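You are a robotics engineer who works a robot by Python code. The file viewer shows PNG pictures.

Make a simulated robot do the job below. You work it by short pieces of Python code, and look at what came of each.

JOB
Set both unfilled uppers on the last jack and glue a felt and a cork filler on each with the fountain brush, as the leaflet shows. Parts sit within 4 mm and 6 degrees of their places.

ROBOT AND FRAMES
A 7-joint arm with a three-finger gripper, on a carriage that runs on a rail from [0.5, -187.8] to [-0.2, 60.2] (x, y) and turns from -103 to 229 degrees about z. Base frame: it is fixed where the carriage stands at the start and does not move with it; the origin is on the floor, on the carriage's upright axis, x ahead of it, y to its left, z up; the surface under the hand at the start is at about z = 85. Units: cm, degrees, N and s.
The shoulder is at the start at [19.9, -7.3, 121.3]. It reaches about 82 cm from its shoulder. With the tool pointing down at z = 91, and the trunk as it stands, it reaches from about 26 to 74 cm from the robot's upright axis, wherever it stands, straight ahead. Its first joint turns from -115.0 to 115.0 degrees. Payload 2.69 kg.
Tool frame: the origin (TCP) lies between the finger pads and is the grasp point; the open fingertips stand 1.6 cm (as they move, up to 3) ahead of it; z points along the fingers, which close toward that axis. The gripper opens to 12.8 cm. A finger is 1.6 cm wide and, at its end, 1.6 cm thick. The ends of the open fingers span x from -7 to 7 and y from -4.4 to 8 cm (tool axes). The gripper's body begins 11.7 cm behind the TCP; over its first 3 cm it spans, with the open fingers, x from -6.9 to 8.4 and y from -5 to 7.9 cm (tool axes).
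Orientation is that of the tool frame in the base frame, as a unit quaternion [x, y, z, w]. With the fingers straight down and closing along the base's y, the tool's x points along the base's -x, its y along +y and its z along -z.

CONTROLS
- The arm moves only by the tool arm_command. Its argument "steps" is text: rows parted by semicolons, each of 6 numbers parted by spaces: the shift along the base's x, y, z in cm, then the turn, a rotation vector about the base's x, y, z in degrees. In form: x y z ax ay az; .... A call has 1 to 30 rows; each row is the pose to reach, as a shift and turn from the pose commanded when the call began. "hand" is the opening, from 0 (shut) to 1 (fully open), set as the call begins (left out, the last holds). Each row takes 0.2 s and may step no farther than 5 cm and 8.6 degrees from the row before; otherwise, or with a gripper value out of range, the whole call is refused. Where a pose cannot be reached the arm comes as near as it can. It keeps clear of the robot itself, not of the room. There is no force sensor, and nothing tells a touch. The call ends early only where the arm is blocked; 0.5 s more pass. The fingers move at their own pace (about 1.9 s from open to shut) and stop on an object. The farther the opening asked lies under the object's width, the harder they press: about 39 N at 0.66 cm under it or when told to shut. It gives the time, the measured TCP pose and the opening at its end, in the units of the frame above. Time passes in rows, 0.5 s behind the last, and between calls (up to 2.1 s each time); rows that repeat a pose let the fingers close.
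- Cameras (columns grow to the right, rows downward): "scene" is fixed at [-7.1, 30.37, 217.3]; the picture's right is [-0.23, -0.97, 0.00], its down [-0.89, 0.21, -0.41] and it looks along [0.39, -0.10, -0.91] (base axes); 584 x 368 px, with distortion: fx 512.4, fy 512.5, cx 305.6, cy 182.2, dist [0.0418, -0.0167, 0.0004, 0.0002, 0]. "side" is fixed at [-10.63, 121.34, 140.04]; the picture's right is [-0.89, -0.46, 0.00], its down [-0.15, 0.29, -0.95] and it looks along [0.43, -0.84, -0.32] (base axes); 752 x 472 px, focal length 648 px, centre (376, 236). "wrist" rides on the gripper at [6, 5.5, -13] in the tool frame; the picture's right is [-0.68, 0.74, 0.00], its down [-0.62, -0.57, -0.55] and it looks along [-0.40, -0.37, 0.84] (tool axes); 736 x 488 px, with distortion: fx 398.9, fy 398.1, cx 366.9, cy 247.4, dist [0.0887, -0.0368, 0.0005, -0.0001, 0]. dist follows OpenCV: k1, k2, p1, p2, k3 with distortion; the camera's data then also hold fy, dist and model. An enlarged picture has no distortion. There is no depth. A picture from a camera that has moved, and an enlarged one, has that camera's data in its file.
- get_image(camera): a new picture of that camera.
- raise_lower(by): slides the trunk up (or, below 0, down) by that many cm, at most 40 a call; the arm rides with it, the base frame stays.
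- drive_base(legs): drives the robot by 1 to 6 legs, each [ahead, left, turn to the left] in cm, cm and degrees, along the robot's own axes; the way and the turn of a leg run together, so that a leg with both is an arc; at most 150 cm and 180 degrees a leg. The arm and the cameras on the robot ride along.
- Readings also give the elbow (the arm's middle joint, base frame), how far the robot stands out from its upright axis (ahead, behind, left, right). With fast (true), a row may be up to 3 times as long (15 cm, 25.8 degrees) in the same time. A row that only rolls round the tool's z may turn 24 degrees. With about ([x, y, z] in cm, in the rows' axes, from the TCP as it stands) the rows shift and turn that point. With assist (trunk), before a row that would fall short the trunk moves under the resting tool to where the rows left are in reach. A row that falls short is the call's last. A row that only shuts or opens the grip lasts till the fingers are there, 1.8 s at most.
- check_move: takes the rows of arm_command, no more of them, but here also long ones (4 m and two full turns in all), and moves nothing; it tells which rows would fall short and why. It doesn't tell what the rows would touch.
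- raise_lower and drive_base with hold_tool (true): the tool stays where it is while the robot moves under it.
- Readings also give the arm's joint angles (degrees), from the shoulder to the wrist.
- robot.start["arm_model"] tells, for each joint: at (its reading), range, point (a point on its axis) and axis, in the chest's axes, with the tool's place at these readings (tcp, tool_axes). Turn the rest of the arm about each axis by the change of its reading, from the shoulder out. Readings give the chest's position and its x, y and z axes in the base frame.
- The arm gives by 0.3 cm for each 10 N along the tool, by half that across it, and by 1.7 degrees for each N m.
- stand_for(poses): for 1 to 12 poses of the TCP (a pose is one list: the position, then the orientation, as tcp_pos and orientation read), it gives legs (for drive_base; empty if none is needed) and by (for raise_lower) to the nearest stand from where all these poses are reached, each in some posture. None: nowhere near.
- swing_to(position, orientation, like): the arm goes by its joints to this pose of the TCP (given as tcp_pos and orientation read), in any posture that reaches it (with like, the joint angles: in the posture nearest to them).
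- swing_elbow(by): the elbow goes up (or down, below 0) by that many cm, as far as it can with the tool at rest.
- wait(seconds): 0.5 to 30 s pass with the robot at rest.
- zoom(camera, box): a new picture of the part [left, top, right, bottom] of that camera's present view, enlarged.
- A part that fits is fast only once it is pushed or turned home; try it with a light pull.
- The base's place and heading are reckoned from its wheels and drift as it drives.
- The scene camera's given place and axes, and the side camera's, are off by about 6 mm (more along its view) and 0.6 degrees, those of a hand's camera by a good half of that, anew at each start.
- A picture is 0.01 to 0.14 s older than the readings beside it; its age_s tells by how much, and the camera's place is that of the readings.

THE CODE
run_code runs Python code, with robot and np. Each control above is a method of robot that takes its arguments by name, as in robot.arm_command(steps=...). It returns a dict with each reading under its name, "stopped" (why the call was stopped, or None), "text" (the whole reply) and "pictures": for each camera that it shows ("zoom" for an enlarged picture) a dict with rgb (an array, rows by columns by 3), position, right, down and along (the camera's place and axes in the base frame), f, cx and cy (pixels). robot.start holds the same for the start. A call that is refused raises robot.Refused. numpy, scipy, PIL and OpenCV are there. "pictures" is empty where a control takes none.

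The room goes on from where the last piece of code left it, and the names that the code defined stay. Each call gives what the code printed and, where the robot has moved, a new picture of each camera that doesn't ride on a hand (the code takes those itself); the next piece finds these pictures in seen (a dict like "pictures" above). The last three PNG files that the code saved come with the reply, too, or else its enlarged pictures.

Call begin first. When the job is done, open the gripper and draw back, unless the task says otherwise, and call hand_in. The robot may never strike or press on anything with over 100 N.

Request:
begin()

```text
The code runs in /workdir/runs/start0.
time_s: 0.0
tcp_pos: [56.53, -17.46, 119.6]
orientation: [0.0, 1.0, 0.0, 0.0]
opening: 12.77
joint angles: [27.6, -12.1, 23.0, 77.5, -28.7, 95.1, -44.1]
elbow: [34.04, -11.18, 148.56]
trunk travel left (down, up): [-85.0, 14.0]
robot x, y, heading: [0.16, 0.08, 0.0]
stands out: [64.6, 21.8, 81.2, 208.8]
chest position: [0.15, 0.01, 123.42]
chest axes: [[1.0, 0.0, 0.0], [0.0, 1.0, 0.0], [0.0, 0.0, 1.0]]
at 0 s; pictures: scene, side
```

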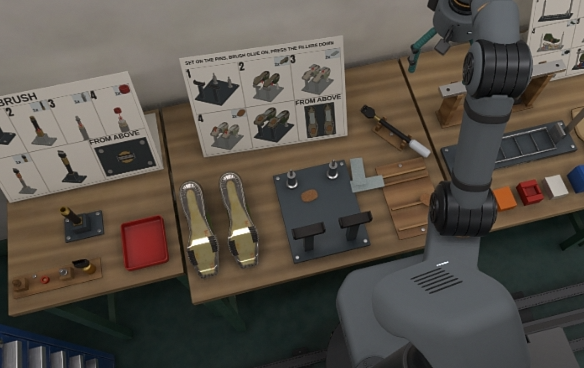

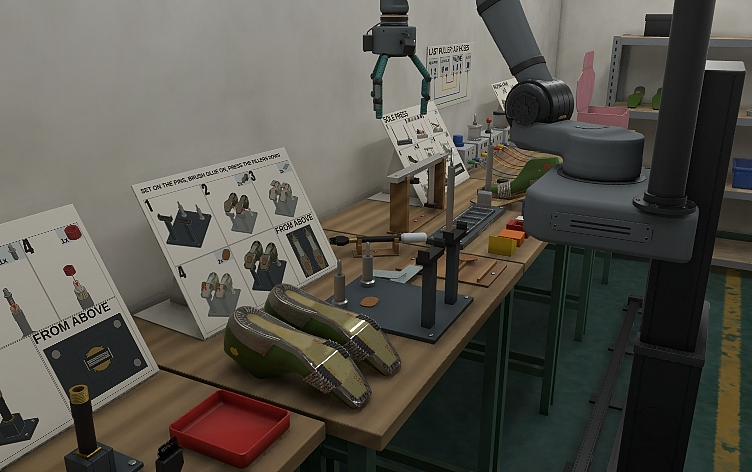

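```python
from PIL import Image
import cv2, json
def save(img,name):
    Image.fromarray(np.asarray(img).astype(np.uint8)).save(name)
print({k:v for k,v in robot.start.items() if k not in('pictures',)})
r=robot.zoom(camera="scene",box=[175,30,355,160]); save(r['pictures']['zoom']['rgb'],'a.png'); print(r['text'])
print({k:(v if k!='rgb' else v.shape) for k,v in r['pictures']['zoom'].items()})
r=robot.zoom(camera="side",box=[130,140,350,340]); save(r['pictures']['zoom']['rgb'],'b.png')
r=robot.zoom(camera="scene",box=[260,90,460,280]); save(r['pictures']['zoom']['rgb'],'c.png')
```

```text
{'stopped': None, 'text': 'time_s: 0.0\ntcp_pos: [56.53, -17.46, 119.6]\norientation: [0.0, 1.0, 0.0, 0.0]\nopening: 12.77\njoint angles: [27.6, -12.1, 23.0, 77.5, -28.7, 95.1, -44.1]\nelbow: [34.04, -11.18, 148.56]\ntrunk travel left (down, up): [-85.0, 14.0]\nrobot x, y, heading: [0.16, 0.08, 0.0]\nstands out: [64.6, 21.8, 81.2, 208.8]\nchest position: [0.15, 0.01, 123.42]\nchest axes: [[1.0, 0.0, 0.0], [0.0, 1.0, 0.0], [0.0, 0.0, 1.0]]', 'time_s': 0.0, 'tcp_pos': [56.53, -17.46, 119.6], 'orientation': [0.0, 1.0, 0.0, 0.0], 'opening': 12.77, 'joint angles': [27.6, -12.1, 23.0, 77.5, -28.7, 95.1, -44.1], 'elbow': [34.04, -11.18, 148.56], 'trunk travel left (down, up)': [-85.0, 14.0], 'robot x, y, heading': [0.16, 0.08, 0.0], 'stands out': [64.6, 21.8, 81.2, 208.8], 'chest position': [0.15, 0.01, 123.42], 'chest axes': [[1.0, 0.0, 0.0], [0.0, 1.0, 0.0], [0.0, 0.0, 1.0]], 'arm_model': {'at': [27.58, -12.15, 23.04, 77.53, -28.68, 95.11, -44.11], 'range': [[-112.0, 112.0], [-135.0, 135.0], [-18.0, 155.0], [2.0, 147.0], [-164.0, 164.0], [-164.0, 164.0], [-172.0, 172.0]], 'point': [[6.0, 0.0, -10.0], [19.92, -7.27, -2.0], [19.92, -7.27, 0.0], [33.86, -11.12, 25.06], [41.55, -13.24, 27.14],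 [56.57, -17.39, 24.24], [56.57, -17.39, 17.24]], 'axis': [[0.0, 0.0, -1.0], [0.0, 0.0, -1.0], [0.2662, 0.9639, 0.0], [0.2662, 0.9639, 0.0], [0.9476, -0.2617, -0.1833], [0.6027, 0.6217, -0.5002], [0.0, -0.0001, -1.0]], 'slides': [False, False, False, False, False, False, False], 'tcp': [56.57, -17.4, -3.76], 'tool_axes': [[-1.0, 0.0, 0.0], [0.0, 1.0, -0.0001], [0.0, -0.0001, -1.0]]}}
2.87 times; it has an f, cx and cy of its own
{'position': array([ -7.1 ,  30.37, 217.3 ]), 'right': array([-0.2345, -0.9721,  0.    ]), 'down': array([-0.8887,  0.2144, -0.4052]), 'along': array([ 0.3939, -0.095 , -0.9142]), 'f': 1472.8, 'cx': 408.1, 'cy': 435.8, 'age_s': 0.117, 'rgb': (372, 584, 3)}
at 0 s; pictures: a.png, b.png, c.png
```

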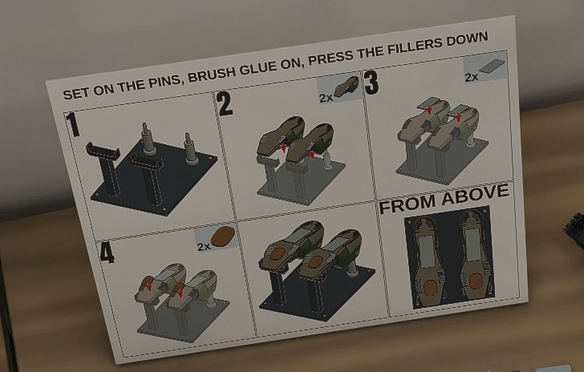

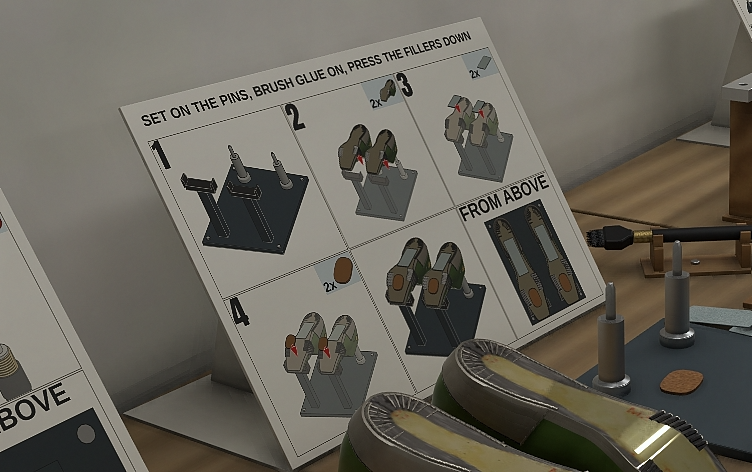

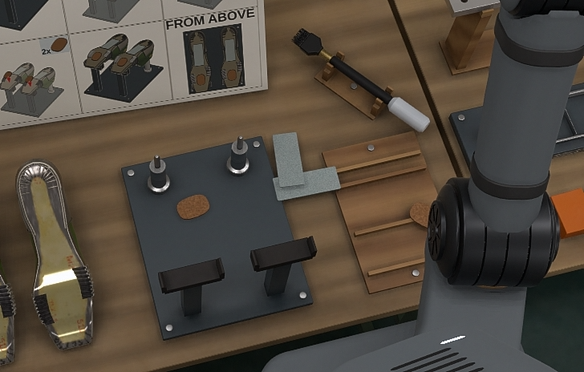

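```python
def zoom(cam,box,name,scale=1):
    r=robot.zoom(camera=cam,box=box); p=r['pictures']['zoom']
    im=p['rgb']
    if scale!=1: im=cv2.resize(im,None,fx=scale,fy=scale,interpolation=cv2.INTER_CUBIC)
    save(im,name); return p
zoom('scene',[275,82,355,142],'a.png',2)
zoom('scene',[235,90,305,152],'b.png',2)
zoom('scene',[235,48,345,110],'c.png',2)
```

```text
at 0 s; pictures: a.png, b.png, c.png
```

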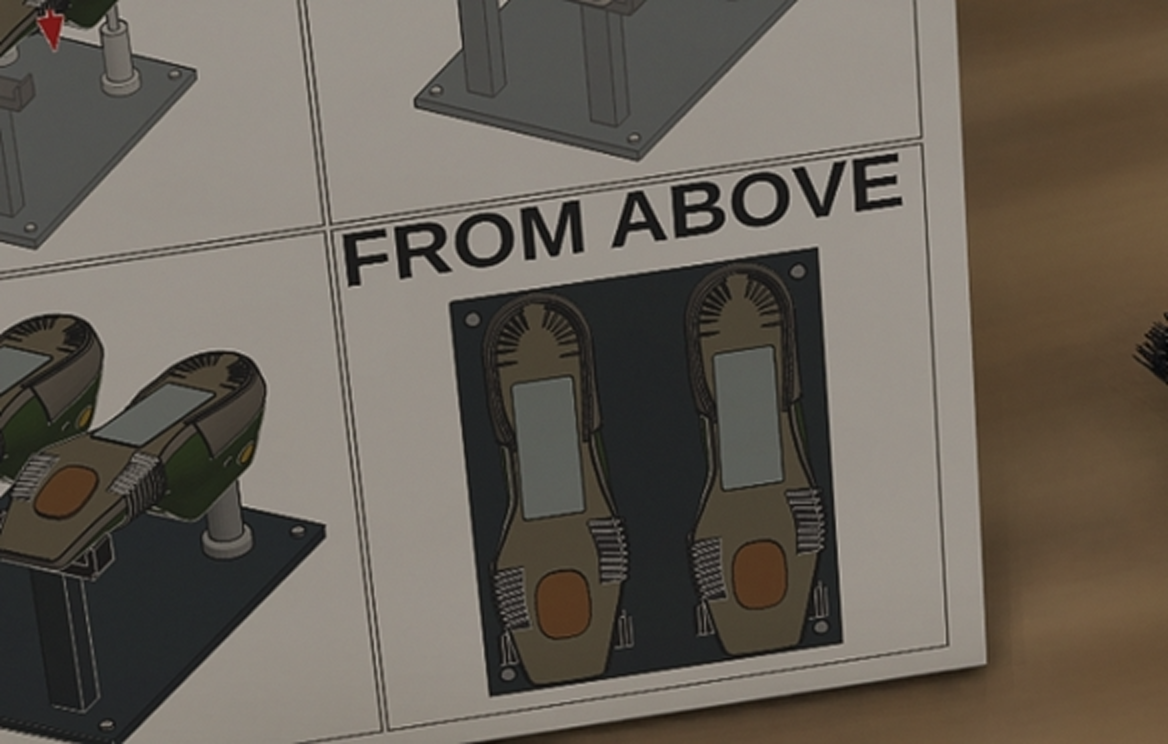

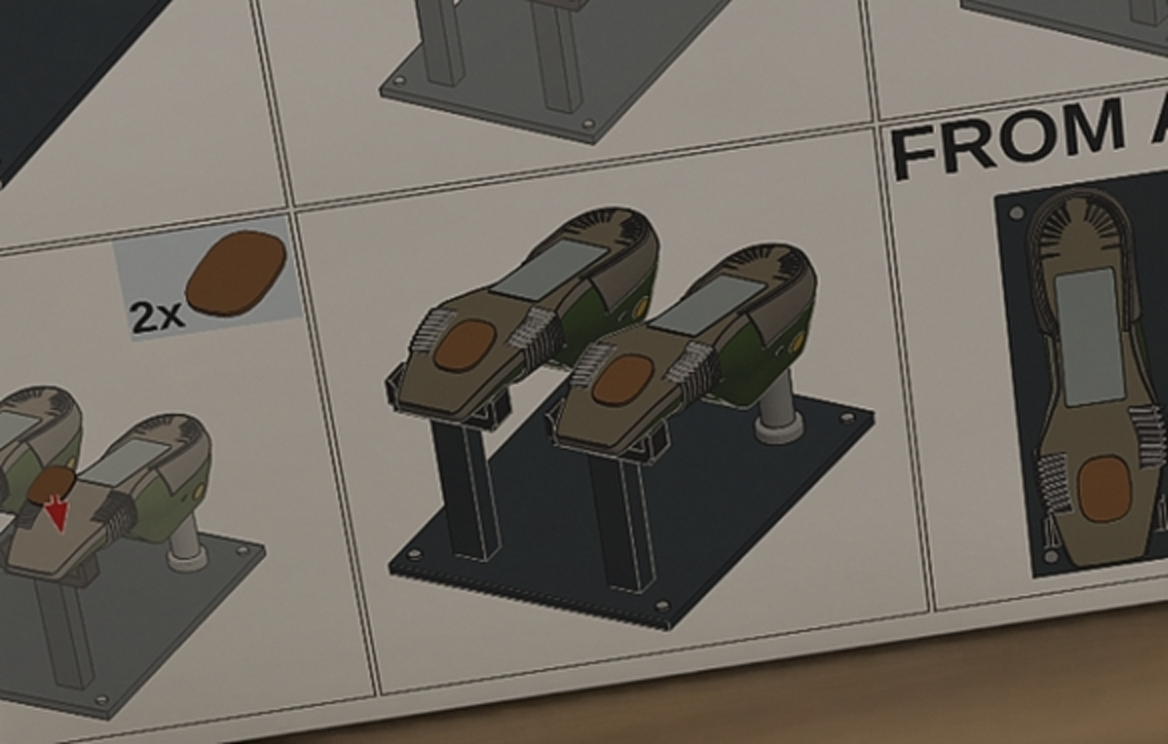

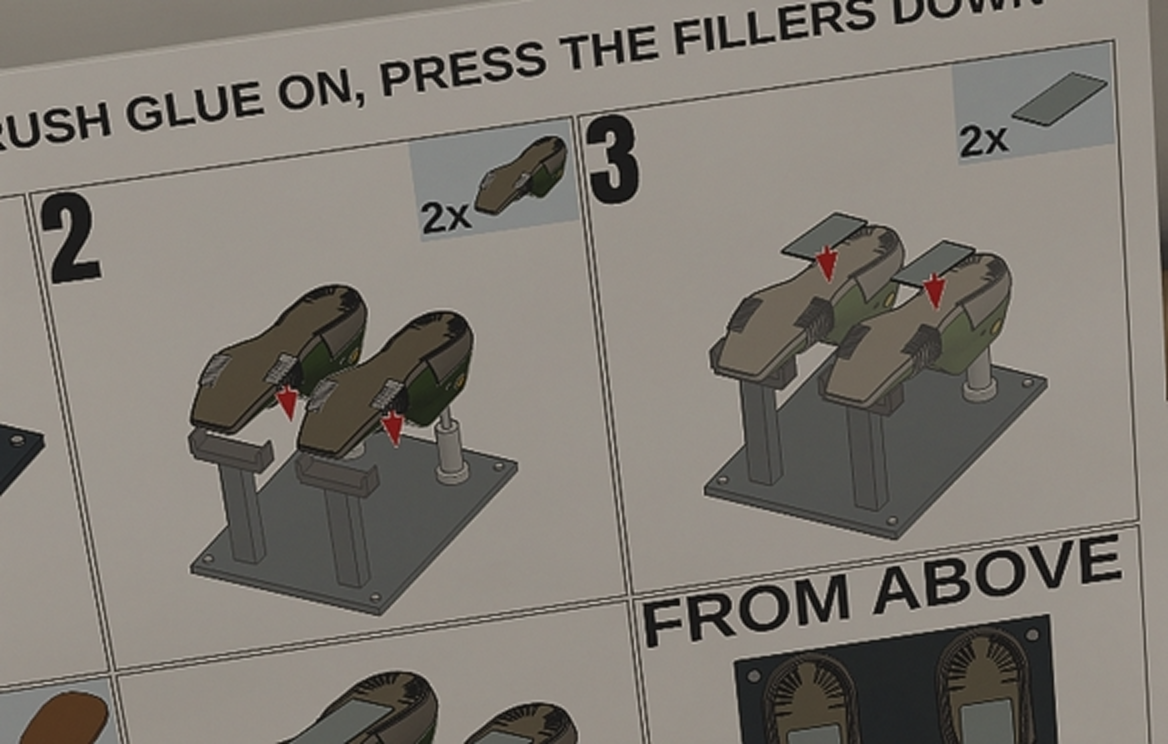

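```python
zoom('side',[215,265,415,415],'a.png',1.5)
zoom('side',[320,215,520,350],'b.png',1.5)
zoom('scene',[165,160,285,290],'c.png',2)
```

```text
at 0 s; pictures: a.png, b.png, c.png
```

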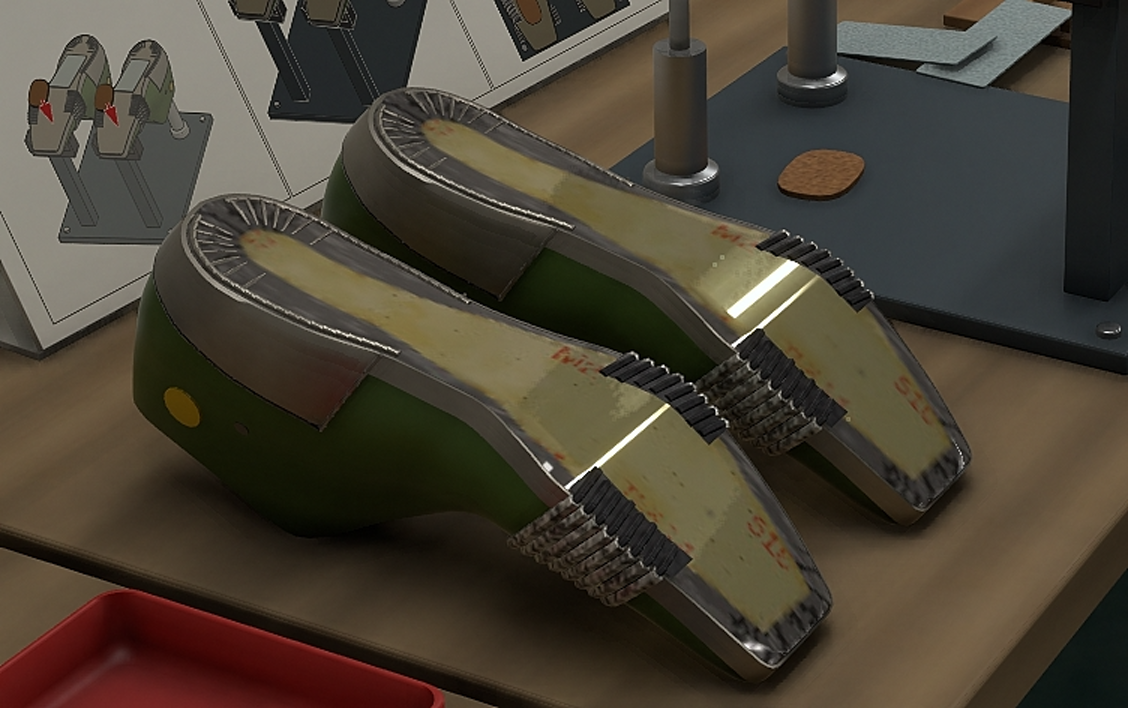

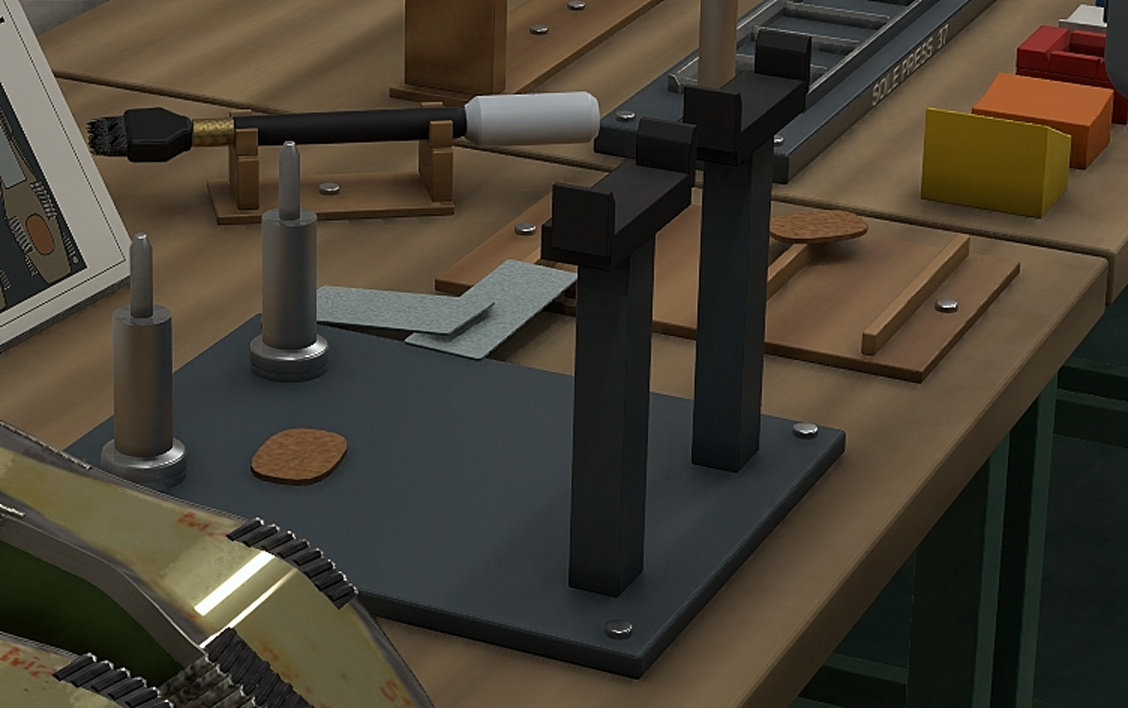

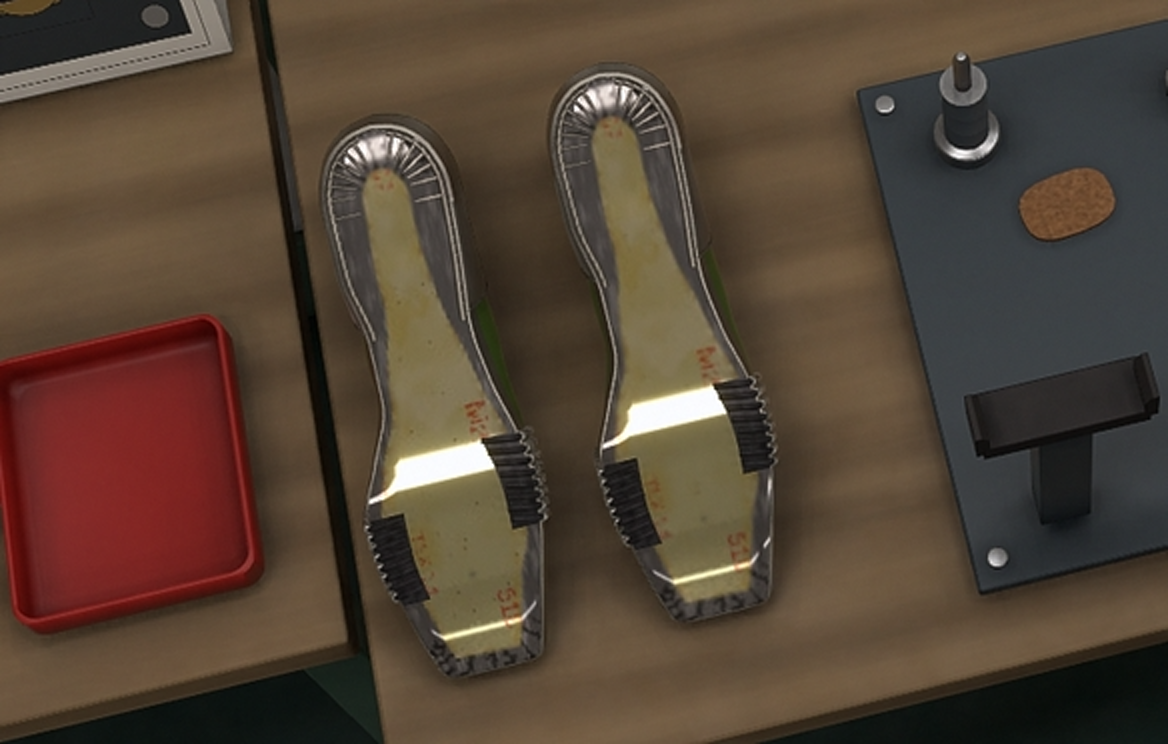

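```python
zoom('side',[345,0,465,130],'a.png',1.5)
r=robot.get_image(camera='wrist'); w=r['pictures']['wrist']; save(w['rgb'],'b.png'); print({k:v for k,v in w.items() if k!='rgb'}); print(r['text'])
zoom('scene',[340,95,460,255],'c.png',2)
```

```text
{'position': array([ 50.71, -11.91, 132.5 ]), 'right': array([6.757e-01, 7.372e-01, 6.000e-04]), 'down': array([ 0.6158, -0.5649,  0.5492]), 'along': array([ 0.4053, -0.3707, -0.8356]), 'f': 398.9, 'cx': 366.9, 'cy': 247.4, 'fy': 398.1, 'dist': array([ 0.0887, -0.0368,  0.0005, -0.0001,  0.    ]), 'model': 'radial', 'age_s': 0.1}
taken
at 0 s; pictures: a.png, b.png, c.png
```

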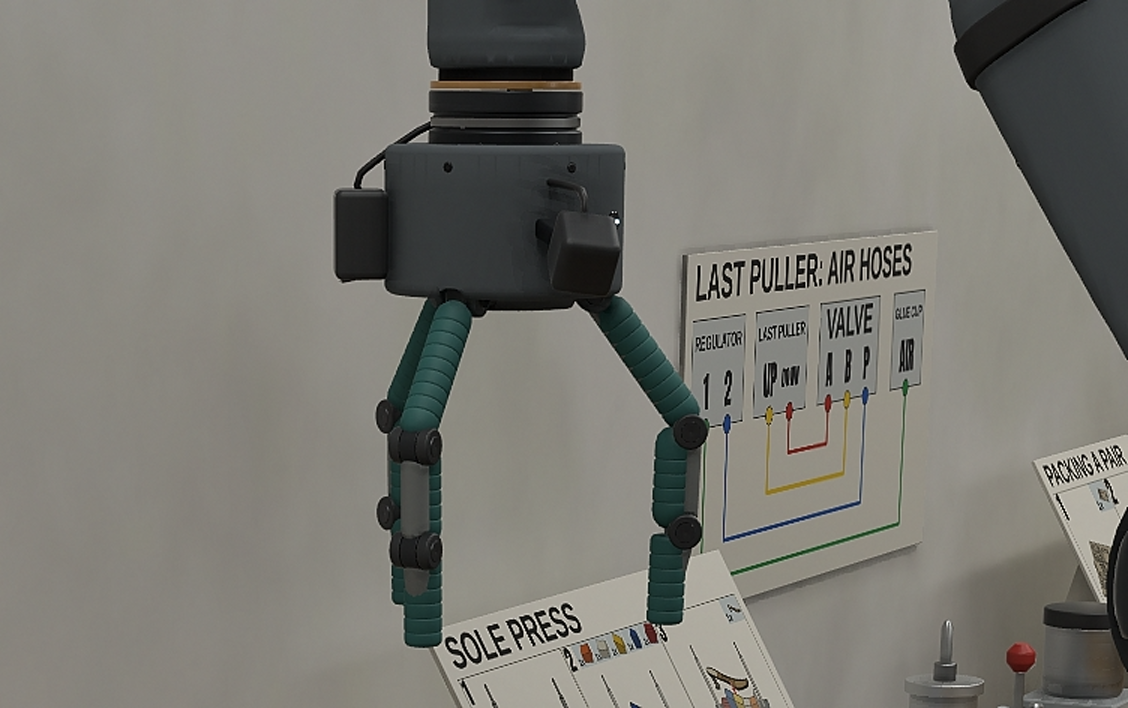

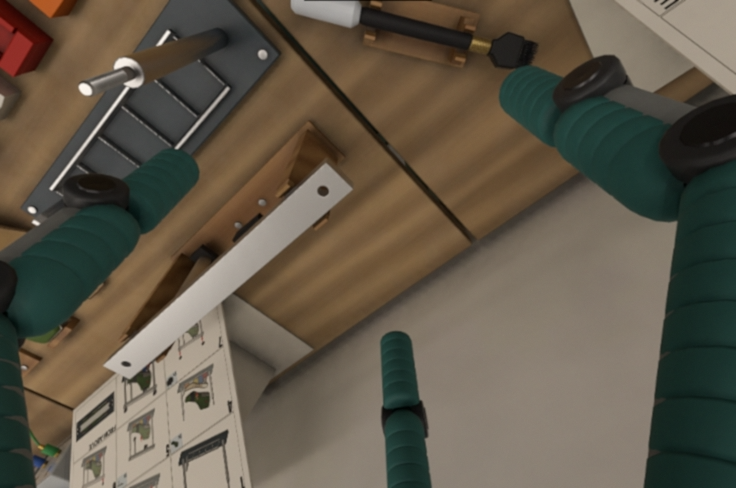

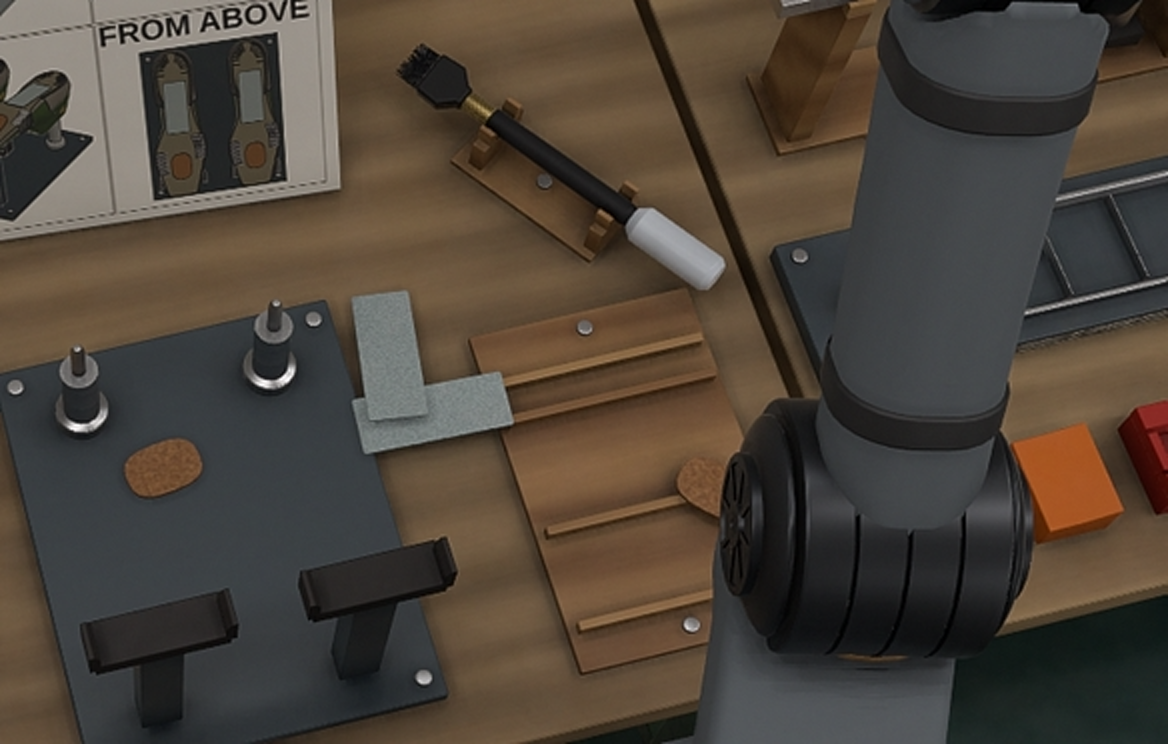

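```python
from scipy.spatial.transform import Rotation as Rot
from scipy.optimize import least_squares
np.set_printoptions(precision=2,suppress=True,linewidth=160)
def camR(p):
    R=np.array([p['right'],p['down'],p['along']],float)
    U,_,Vt=np.linalg.svd(R); return U@Vt
def Kof(p): return np.array([[p['f'],0,p['cx']],[0,p.get('fy',p['f']),p['cy']],[0,0,1.]])
def ray(p,u,v):
    d=np.array(p['dist'],float) if p.get('dist') is not None else np.zeros(5)
    x=cv2.undistortPointsIter(np.array([[[u,v]]],float),Kof(p),d,None,None,(3,50,1e-9))[0,0]
    r=camR(p).T@np.array([x[0],x[1],1.]); return np.array(p['position'],float), r/np.linalg.norm(r)
def proj(p,P):
    P=np.atleast_2d(np.array(P,float)); c=(P-np.array(p['position']))@camR(p).T
    d=np.array(p['dist'],float) if p.get('dist') is not None else np.zeros(5)
    uv,_=cv2.projectPoints(c.reshape(-1,1,3),np.zeros(3),np.zeros(3),Kof(p),d); return uv[:,0]
def onz(p,u,v,z):
    o,d=ray(p,u,v); return o+d*(z-o[2])/d[2]
def tri(obs):
    A=np.zeros((3,3));b=np.zeros(3);rs=[]
    for p,u,v in obs:
        o,d=ray(p,u,v);M=np.eye(3)-np.outer(d,d);A+=M;b+=M@o;rs.append((o,M))
    X=np.linalg.solve(A,b); return X,np.array([np.linalg.norm(M@(X-o)) for o,M in rs])
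def scaled(p,s):
    q=dict(p); q['f']=p['f']*s; q['cx']=(p['cx']+0.5)*s-0.5; q['cy']=(p['cy']+0.5)*s-0.5
    if 'fy' in p: q['fy']=p['fy']*s
    q['rgb']=cv2.resize(p['rgb'],None,fx=s,fy=s,interpolation=cv2.INTER_CUBIC); return q
def zoom(cam,box,name=None,scale=1):
    p=robot.zoom(camera=cam,box=box)['pictures']['zoom']
    if scale!=1: p=scaled(p,scale)
    if name: save(p['rgb'],name)
    return p
sA=zoom('side',[320,215,520,350],None,1.5)
cA=zoom('scene',[340,95,460,255],None,2)
sB=zoom('side',[215,265,415,415],None,1.5)
cB=zoom('scene',[165,160,285,290],None,2)
print({k:v for k,v in cA.items() if k!='rgb'})
for n,a,b in [('pinL top',(sA,141,236),(cA,78,349)),('pinR top',(sA,290,143),(cA,276,302)),
  ('screw FR',(sA,805,429),(cA,423,677)),('screw FL',(sA,618,628),(cB,996,557)),('cork',(sA,299,454),(cA,163,467)),
  ('brush screw',(sA,329,187),(cA,544,181)),('rack screw far',(sA,525,228),(cA,585,327)),('rack screw near',(sA,946,305),(cA,691,624)),
  ('plate FR corner',(sA,845,432),(cA,446,696)),('plate FL',(sA,640,657),(cB,980,591)),
  ('felt top near-r',(sA,494,303),(cA,427,415)),('felt top near-l',(sA,449,332),(cA,369,419)),('felt low a',(sA,482,358),(cA,365,453)),('felt low b',(sA,405,340),(cA,352,400)),('felt low c',(sA,508,260),(cA,501,372)),
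  ('brush end',(sA,598,116),(cA,716,276)),('brush tip',(sA,90,137),(cA,409,59)),
  ('heel L yellow tip',(sB,247,233),(cB,381,169)),('heel R yellow tip',(sB,428,121),(cB,609,117))]:
    print(n,*tri([a,b]))
```

```text
{'position': array([ -7.1 ,  30.37, 217.3 ]), 'right': array([-0.23, -0.97,  0.  ]), 'down': array([-0.89,  0.21, -0.41]), 'along': array([ 0.39, -0.1 , -0.91]), 'f': 2386.4, 'cx': 146.1, 'cy': 406.1, 'age_s': 0.117}
pinL top [49.55 20.47 95.04] [0.36 0.36]
pinR top [49.65  8.79 95.04] [0.5 0.5]
screw FR [28.94  5.07 85.34] [0.49 0.49]
screw FL [28.85 23.88 85.42] [0.38 0.38]
cork [45.13 16.52 85.55] [0.42 0.42]
brush screw [ 58.52 -11.63  85.01] [0.59 0.59]
rack screw far [ 48.17 -11.01  84.95] [0.57 0.57]
rack screw near [ 28.43 -11.14  84.78] [0.58 0.58]
plate FR corner [27.63  4.06 85.07] [0.47 0.47]
plate FL [27.56 24.95 85.11] [0.35 0.35]
felt top near-r [44.42  0.37 86.06] [0.48 0.48]
felt top near-l [44.97  3.78 85.94] [0.55 0.55]
felt low a [43.11  4.51 85.41] [0.54 0.54]
felt low b [46.66  4.35 85.45] [0.5 0.5]
felt low c [46.16 -4.83 85.88] [0.5 0.5]
brush end [ 48.14 -18.86  87.98] [0.73 0.73]
brush tip [67.44 -4.99 88.14] [0.53 0.53]
heel L yellow tip [50.6  47.3  94.69] [0.19 0.19]
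heel R yellow tip [50.6  36.77 94.73] [0.29 0.29]
at 0 s; pictures: 015_zoom.png, 016_zoom.png, 017_zoom.png
```

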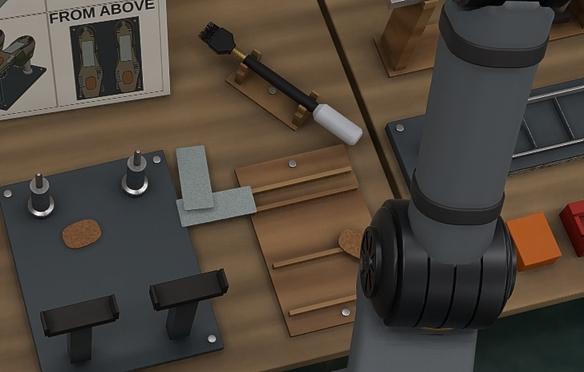

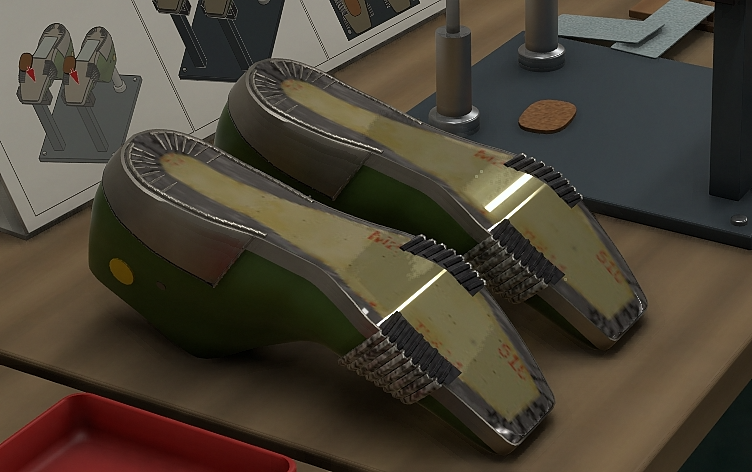

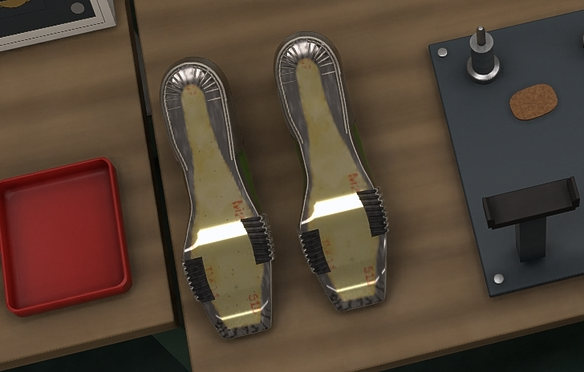

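```python
import time, pickle
class S: pass
st=S(); st.P=np.array(robot.start['tcp_pos'],float); st.R=Rot.from_quat(robot.start['orientation']); st.last=robot.start
RD=Rot.from_quat([0,1,0,0])
def Rz(a): return Rot.from_euler('z',a,degrees=True)
def Ry(a): return Rot.from_euler('y',a,degrees=True)
def Rx(a): return Rot.from_euler('x',a,degrees=True)
def down(yaw): return Rz(yaw)*RD
def rows_for(poses,P0=None,R0=None):
    P0=st.P if P0 is None else P0; R0=st.R if R0 is None else R0
    return '; '.join(' '.join('%.4f'%x for x in list(P-P0)+list((R*R0.inv()).as_rotvec(degrees=True))) for P,R in poses)
def interp(P0,R0,P,R,step,astep):
    rv=(R*R0.inv()).as_rotvec(); n=int(max(1,np.ceil(np.linalg.norm(P-P0)/step-1e-9),np.ceil(np.degrees(np.linalg.norm(rv))/astep-1e-9)))
    return [(P0+(P-P0)*i/n,Rot.from_rotvec(rv*i/n)*R0) for i in range(1,n+1)]
def report(r):
    P=np.array(r['tcp_pos']);R=Rot.from_quat(r['orientation'])
    print('t=%.1f'%r['time_s'],'tcp',P,'err',P-st.P,'rerr',(R*st.R.inv()).as_rotvec(degrees=True),'open',r['opening'],'J',r['joint angles'],'stopped',r['stopped'])
def send(poses,hand=None,quiet=False,**kw):
    for i in range(0,len(poses),30):
        ch=poses[i:i+30]
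        a=dict(steps=rows_for(ch),**kw)
        if hand is not None and i==0: a['hand']=float(hand)
        r=robot.arm_command(**a); st.last=r
        st.P,st.R=np.array(ch[-1][0],float),ch[-1][1]
        if r['stopped'] or 'short' in r['text']:
            print('!!',r['text']); st.P=np.array(r['tcp_pos'],float); st.R=Rot.from_quat(r['orientation']); raise RuntimeError('stopped')
    if not quiet: report(r)
    return r
def go(P=None,R=None,hand=None,step=3.5,astep=7,hold=0,quiet=False,**kw):
    P=st.P.copy() if P is None else np.array(P,float); R=st.R if R is None else R
    return send(interp(st.P,st.R,P,R,step,astep)+[(P,R)]*hold,hand,quiet,**kw)
def path(pts,hand=None,step=3.5,astep=7,hold=0,quiet=False):
    ps=[];P0,R0=st.P,st.R
    for P,R in pts:
        P=np.array(P,float); ps+=interp(P0,R0,P,R,step,astep);P0,R0=P,R
    return send(ps+[ps[-1]]*hold,hand,quiet)
def chk(pts):
    r=robot.check_move(steps=rows_for([(np.array(P,float),R) for P,R in pts])); print(r['text']); return r
def wr(name=None):
    p=robot.get_image(camera='wrist')['pictures']['wrist']; p=dict(p); p['tP']=np.array(st.last['tcp_pos']); p['tR']=Rot.from_quat(st.last['orientation']); p['cP']=st.P.copy(); p['cR']=st.R
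    if name: save(p['rgb'],name)
    return p
chk([((52,0,122),RD),((36,20,118),RD)])
r=path([((52,0,122),RD),((36,20,118),RD)]); print(r['text']); print(r['pictures'].keys())
W=[wr('a.png')]
```

```text
every row is in reach
t=3.9 tcp [ 36.1   20.12 117.82] err [ 0.1   0.12 -0.18] rerr [0. 0. 0.] open 12.77 J [-17.1, -28.7, -9.1, 123.2, -22.0, 77.9, 23.8] stopped None
time_s: 3.9
tcp_pos: [36.1, 20.12, 117.82]
orientation: [0.0, 1.0, 0.0, 0.0]
opening: 12.77
joint angles: [-17.1, -28.7, -9.1, 123.2, -22.0, 77.9, 23.8]
elbow: [20.22, 3.82, 152.21]
joints allow a turn about the tool's z of: [170.0, -200.0]
trunk travel left (down, up): [-85.0, 14.0]
robot x, y, heading: [0.16, 0.08, 0.0]
stands out: [44.1, 21.8, 81.2, 208.8]
chest position: [0.16, -0.01, 123.42]
chest axes: [[1.0, 0.0, -0.0001], [0.0, 1.0, 0.0002], [0.0001, -0.0002, 1.0]]
dict_keys([])
at 4 s; pictures: scene, side, a.png
```

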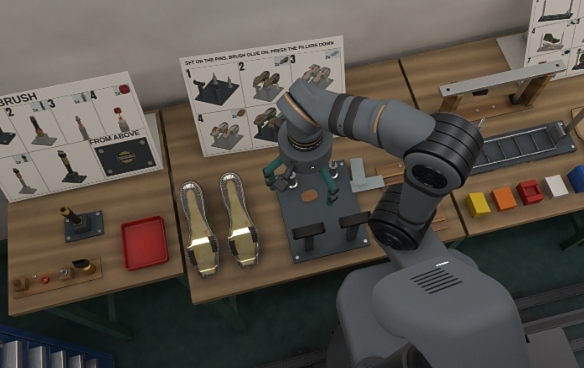

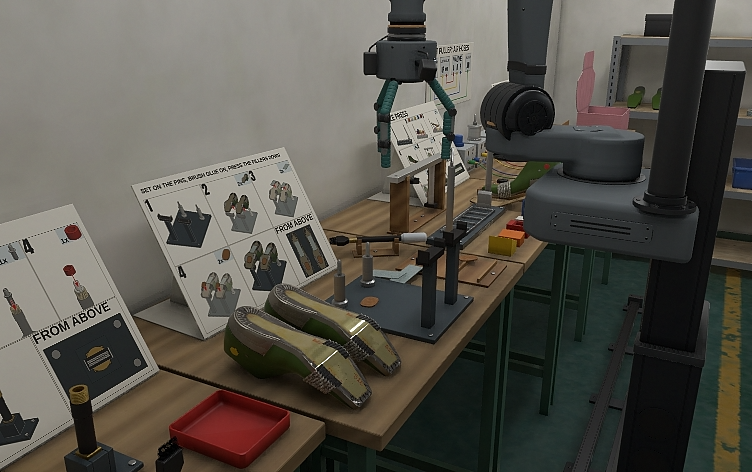

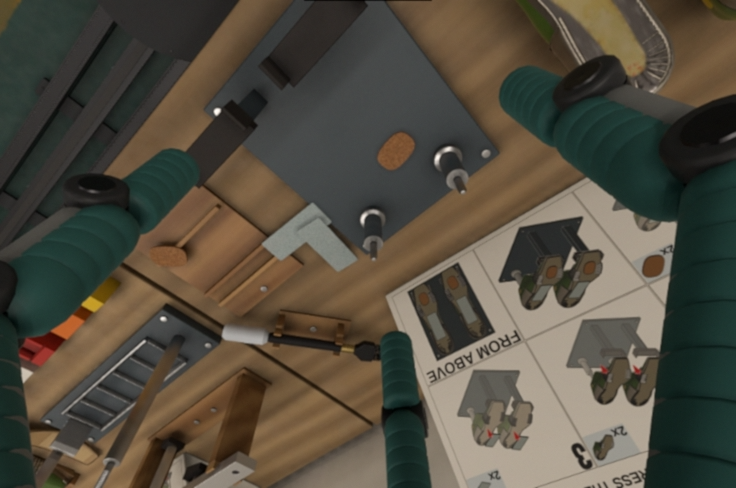

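```python
t0=time.time()
L1=zoom('wrist',[380,250,540,390],'a.png',1.5)
z2=zoom('wrist',[130,180,380,350],'b.png',1.5)
z3=zoom('wrist',[480,200,640,330],'c.png',1.5)
print(time.time()-t0, {k:v for k,v in L1.items() if k!='rgb'})
```

```text
4.998186826705933 {'position': array([ 30.13,  25.64, 130.87]), 'right': array([ 0.68,  0.74, -0.  ]), 'down': array([ 0.62, -0.57,  0.55]), 'along': array([ 0.4 , -0.37, -0.84]), 'f': 2096.8500000000004, 'cx': 70.0, 'cy': -13.25, 'age_s': 0.125}
at 4 s; pictures: a.png, b.png, c.png
```

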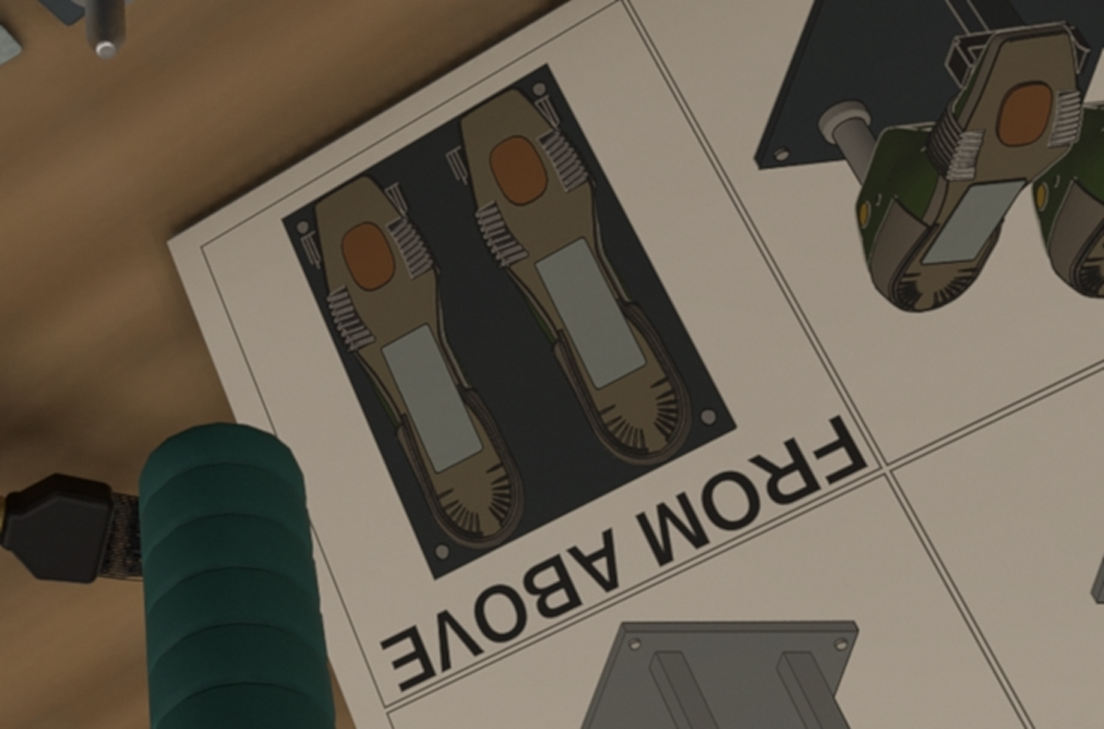

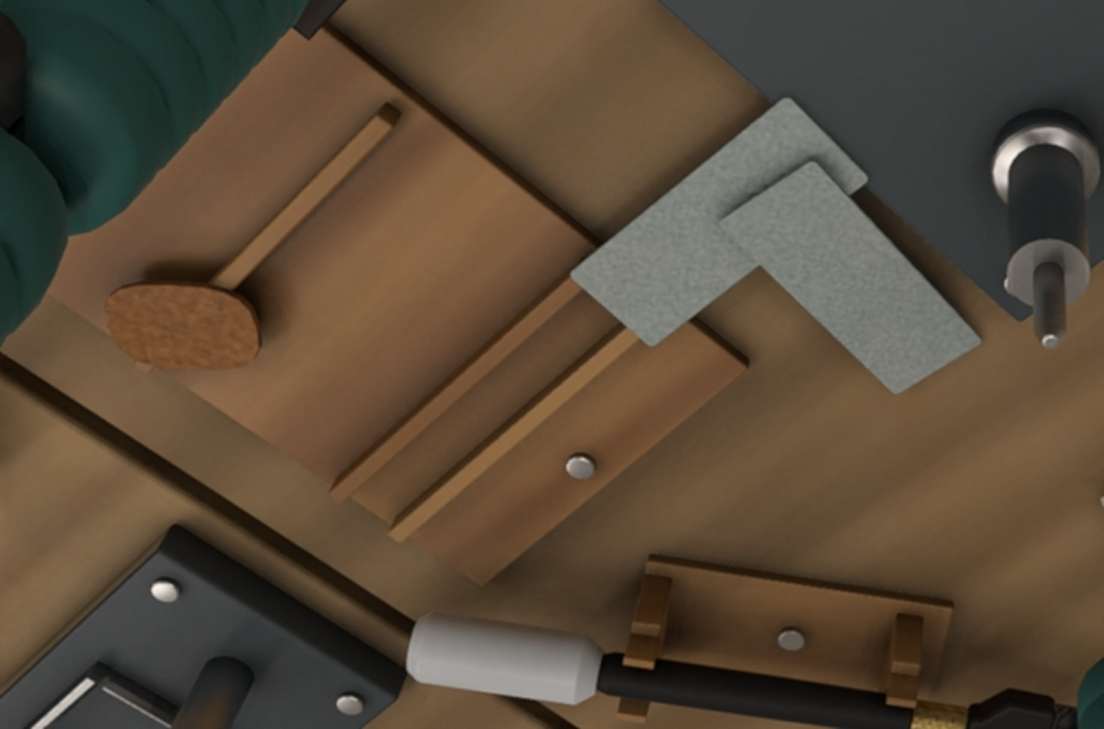

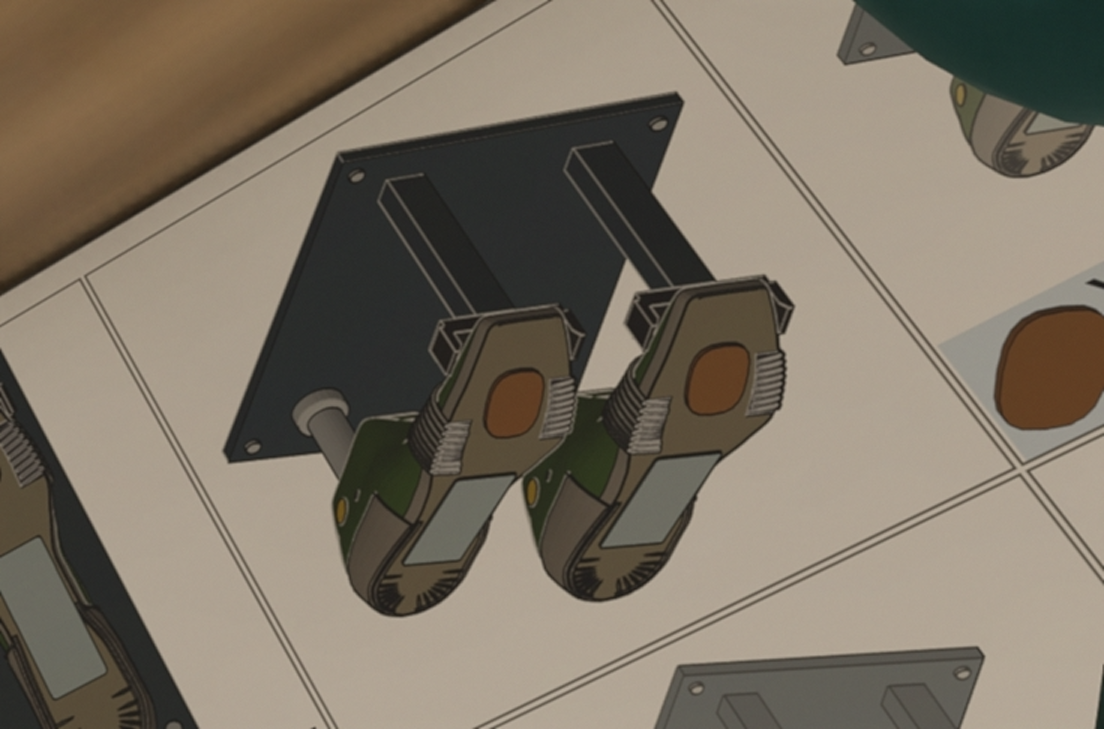

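```python
print(onz(cB,884,104,85.6),onz(cA,314,319,85.6))
LM={'FL':(28.85,23.88,85.4),'FR':(28.94,5.07,85.34),'BL':(52.3,23.9,85.4),'BR':(52.3,5.07,85.4),'pL':(49.55,20.47,95.04),'pR':(49.65,8.79,95.04),
    'rf':(48.17,-11.01,84.95),'rn':(28.43,-11.14,84.78),'bs':(58.52,-11.63,85.01)}
LM={k:np.array(v) for k,v in LM.items()}
SZ={'wrist':(736,488),'scene':(584,368),'side':(752,472)}
def zoom_at(cam,p,X,k=6,name=None,scale=1):
    w,h=SZ[cam]; u,v=proj(p,X)[0]
    if (np.array(X)-p['position'])@p['along']<2 or not(6<u<w-6 and 6<v<h-6): return None
    bw,bh=w/k,h/k
    l=int(np.clip(u-bw/2,0,w-bw-1)); t=int(np.clip(v-bh/2,0,h-bh-1))
    return zoom(cam,[l,t,int(l+bw),int(t+bh)],name,scale)
VIEWS=[]
def grab(cam='wrist'):
    p=wr() if cam=='wrist' else dict(robot.get_image(camera=cam)['pictures'][cam])
    zs={k:zoom_at(cam,p,X) for k,X in LM.items()}
    VIEWS.append(dict(cam=cam,p=p,z={k:z for k,z in zs.items() if z is not None})); return p
grab()
poses=[((40,12,112),down(-50)),((42,8,112),down(-110)),((45,10,114),down(-170)),]
chk(poses)
```

```text
[52.74 24.11 85.6 ] [52.91  5.3  85.6 ]
every row is in reach
at 4 s; pictures: scene, side, 031_zoom.png, 032_zoom.png, 033_zoom.png
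```

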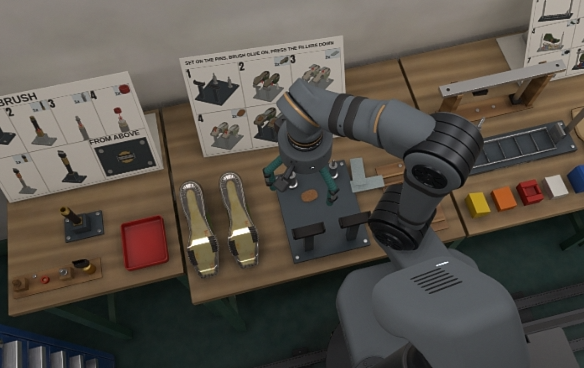

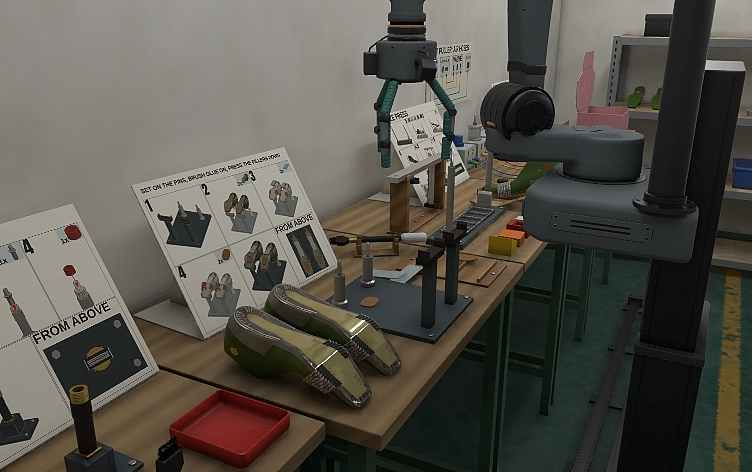

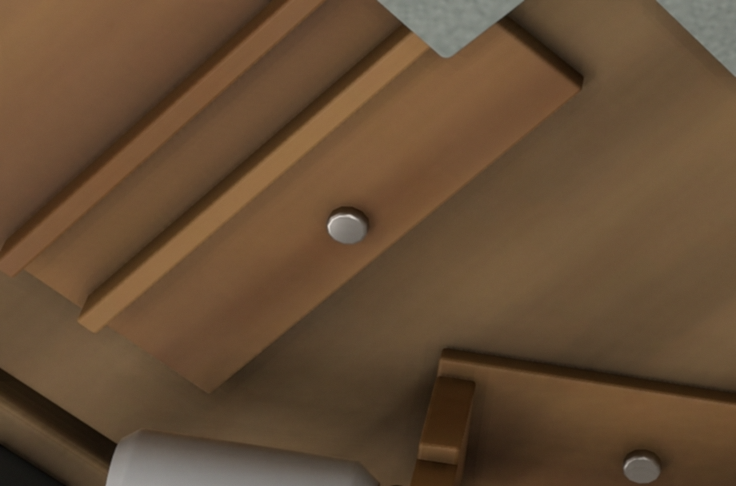

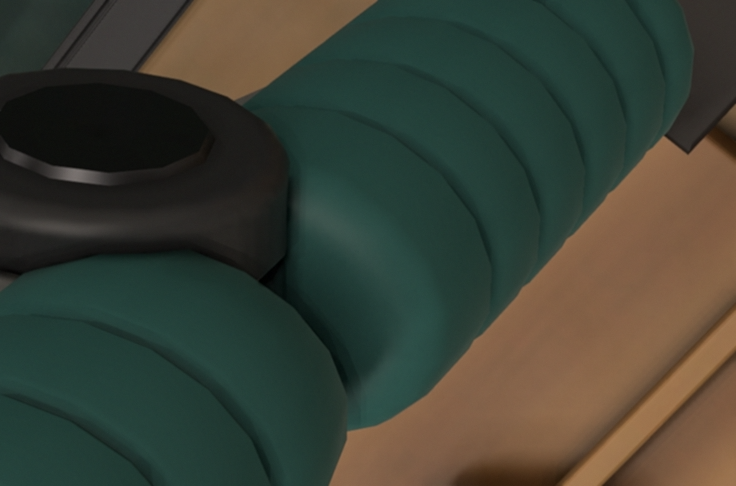

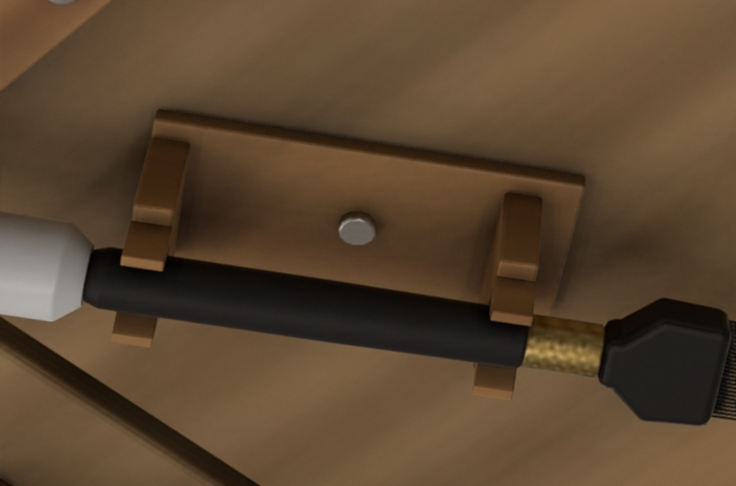

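```python
ims=[]
for P,R in poses:
    go(P,R,hold=2); ims.append(grab()['rgb'])
for i,im in enumerate(ims): save(im,'abc'[i]+'.png')
```

```text
t=6.7 tcp [ 40.02  12.06 112.01] err [0.02 0.06 0.01] rerr [-0.16  0.2  -0.05] open 12.77 J [-12.8, -12.0, -5.8, 135.8, -15.8, 58.7, 59.1] stopped None
t=9.3 tcp [ 41.99   8.08 111.89] err [-0.01  0.08 -0.11] rerr [ 0.    0.   -0.04] open 12.77 J [-15.2, 4.4, -4.8, 134.6, -15.7, 58.5, 105.2] stopped None
t=11.5 tcp [ 45.1    9.9  113.93] err [ 0.1  -0.1  -0.07] rerr [-0.01  0.11 -0.02] open 12.77 J [-26.5, 19.6, 0.8, 123.0, -18.1, 66.2, 159.0] stopped None
at 12 s; pictures: scene, side, a.png, b.png, c.png
```

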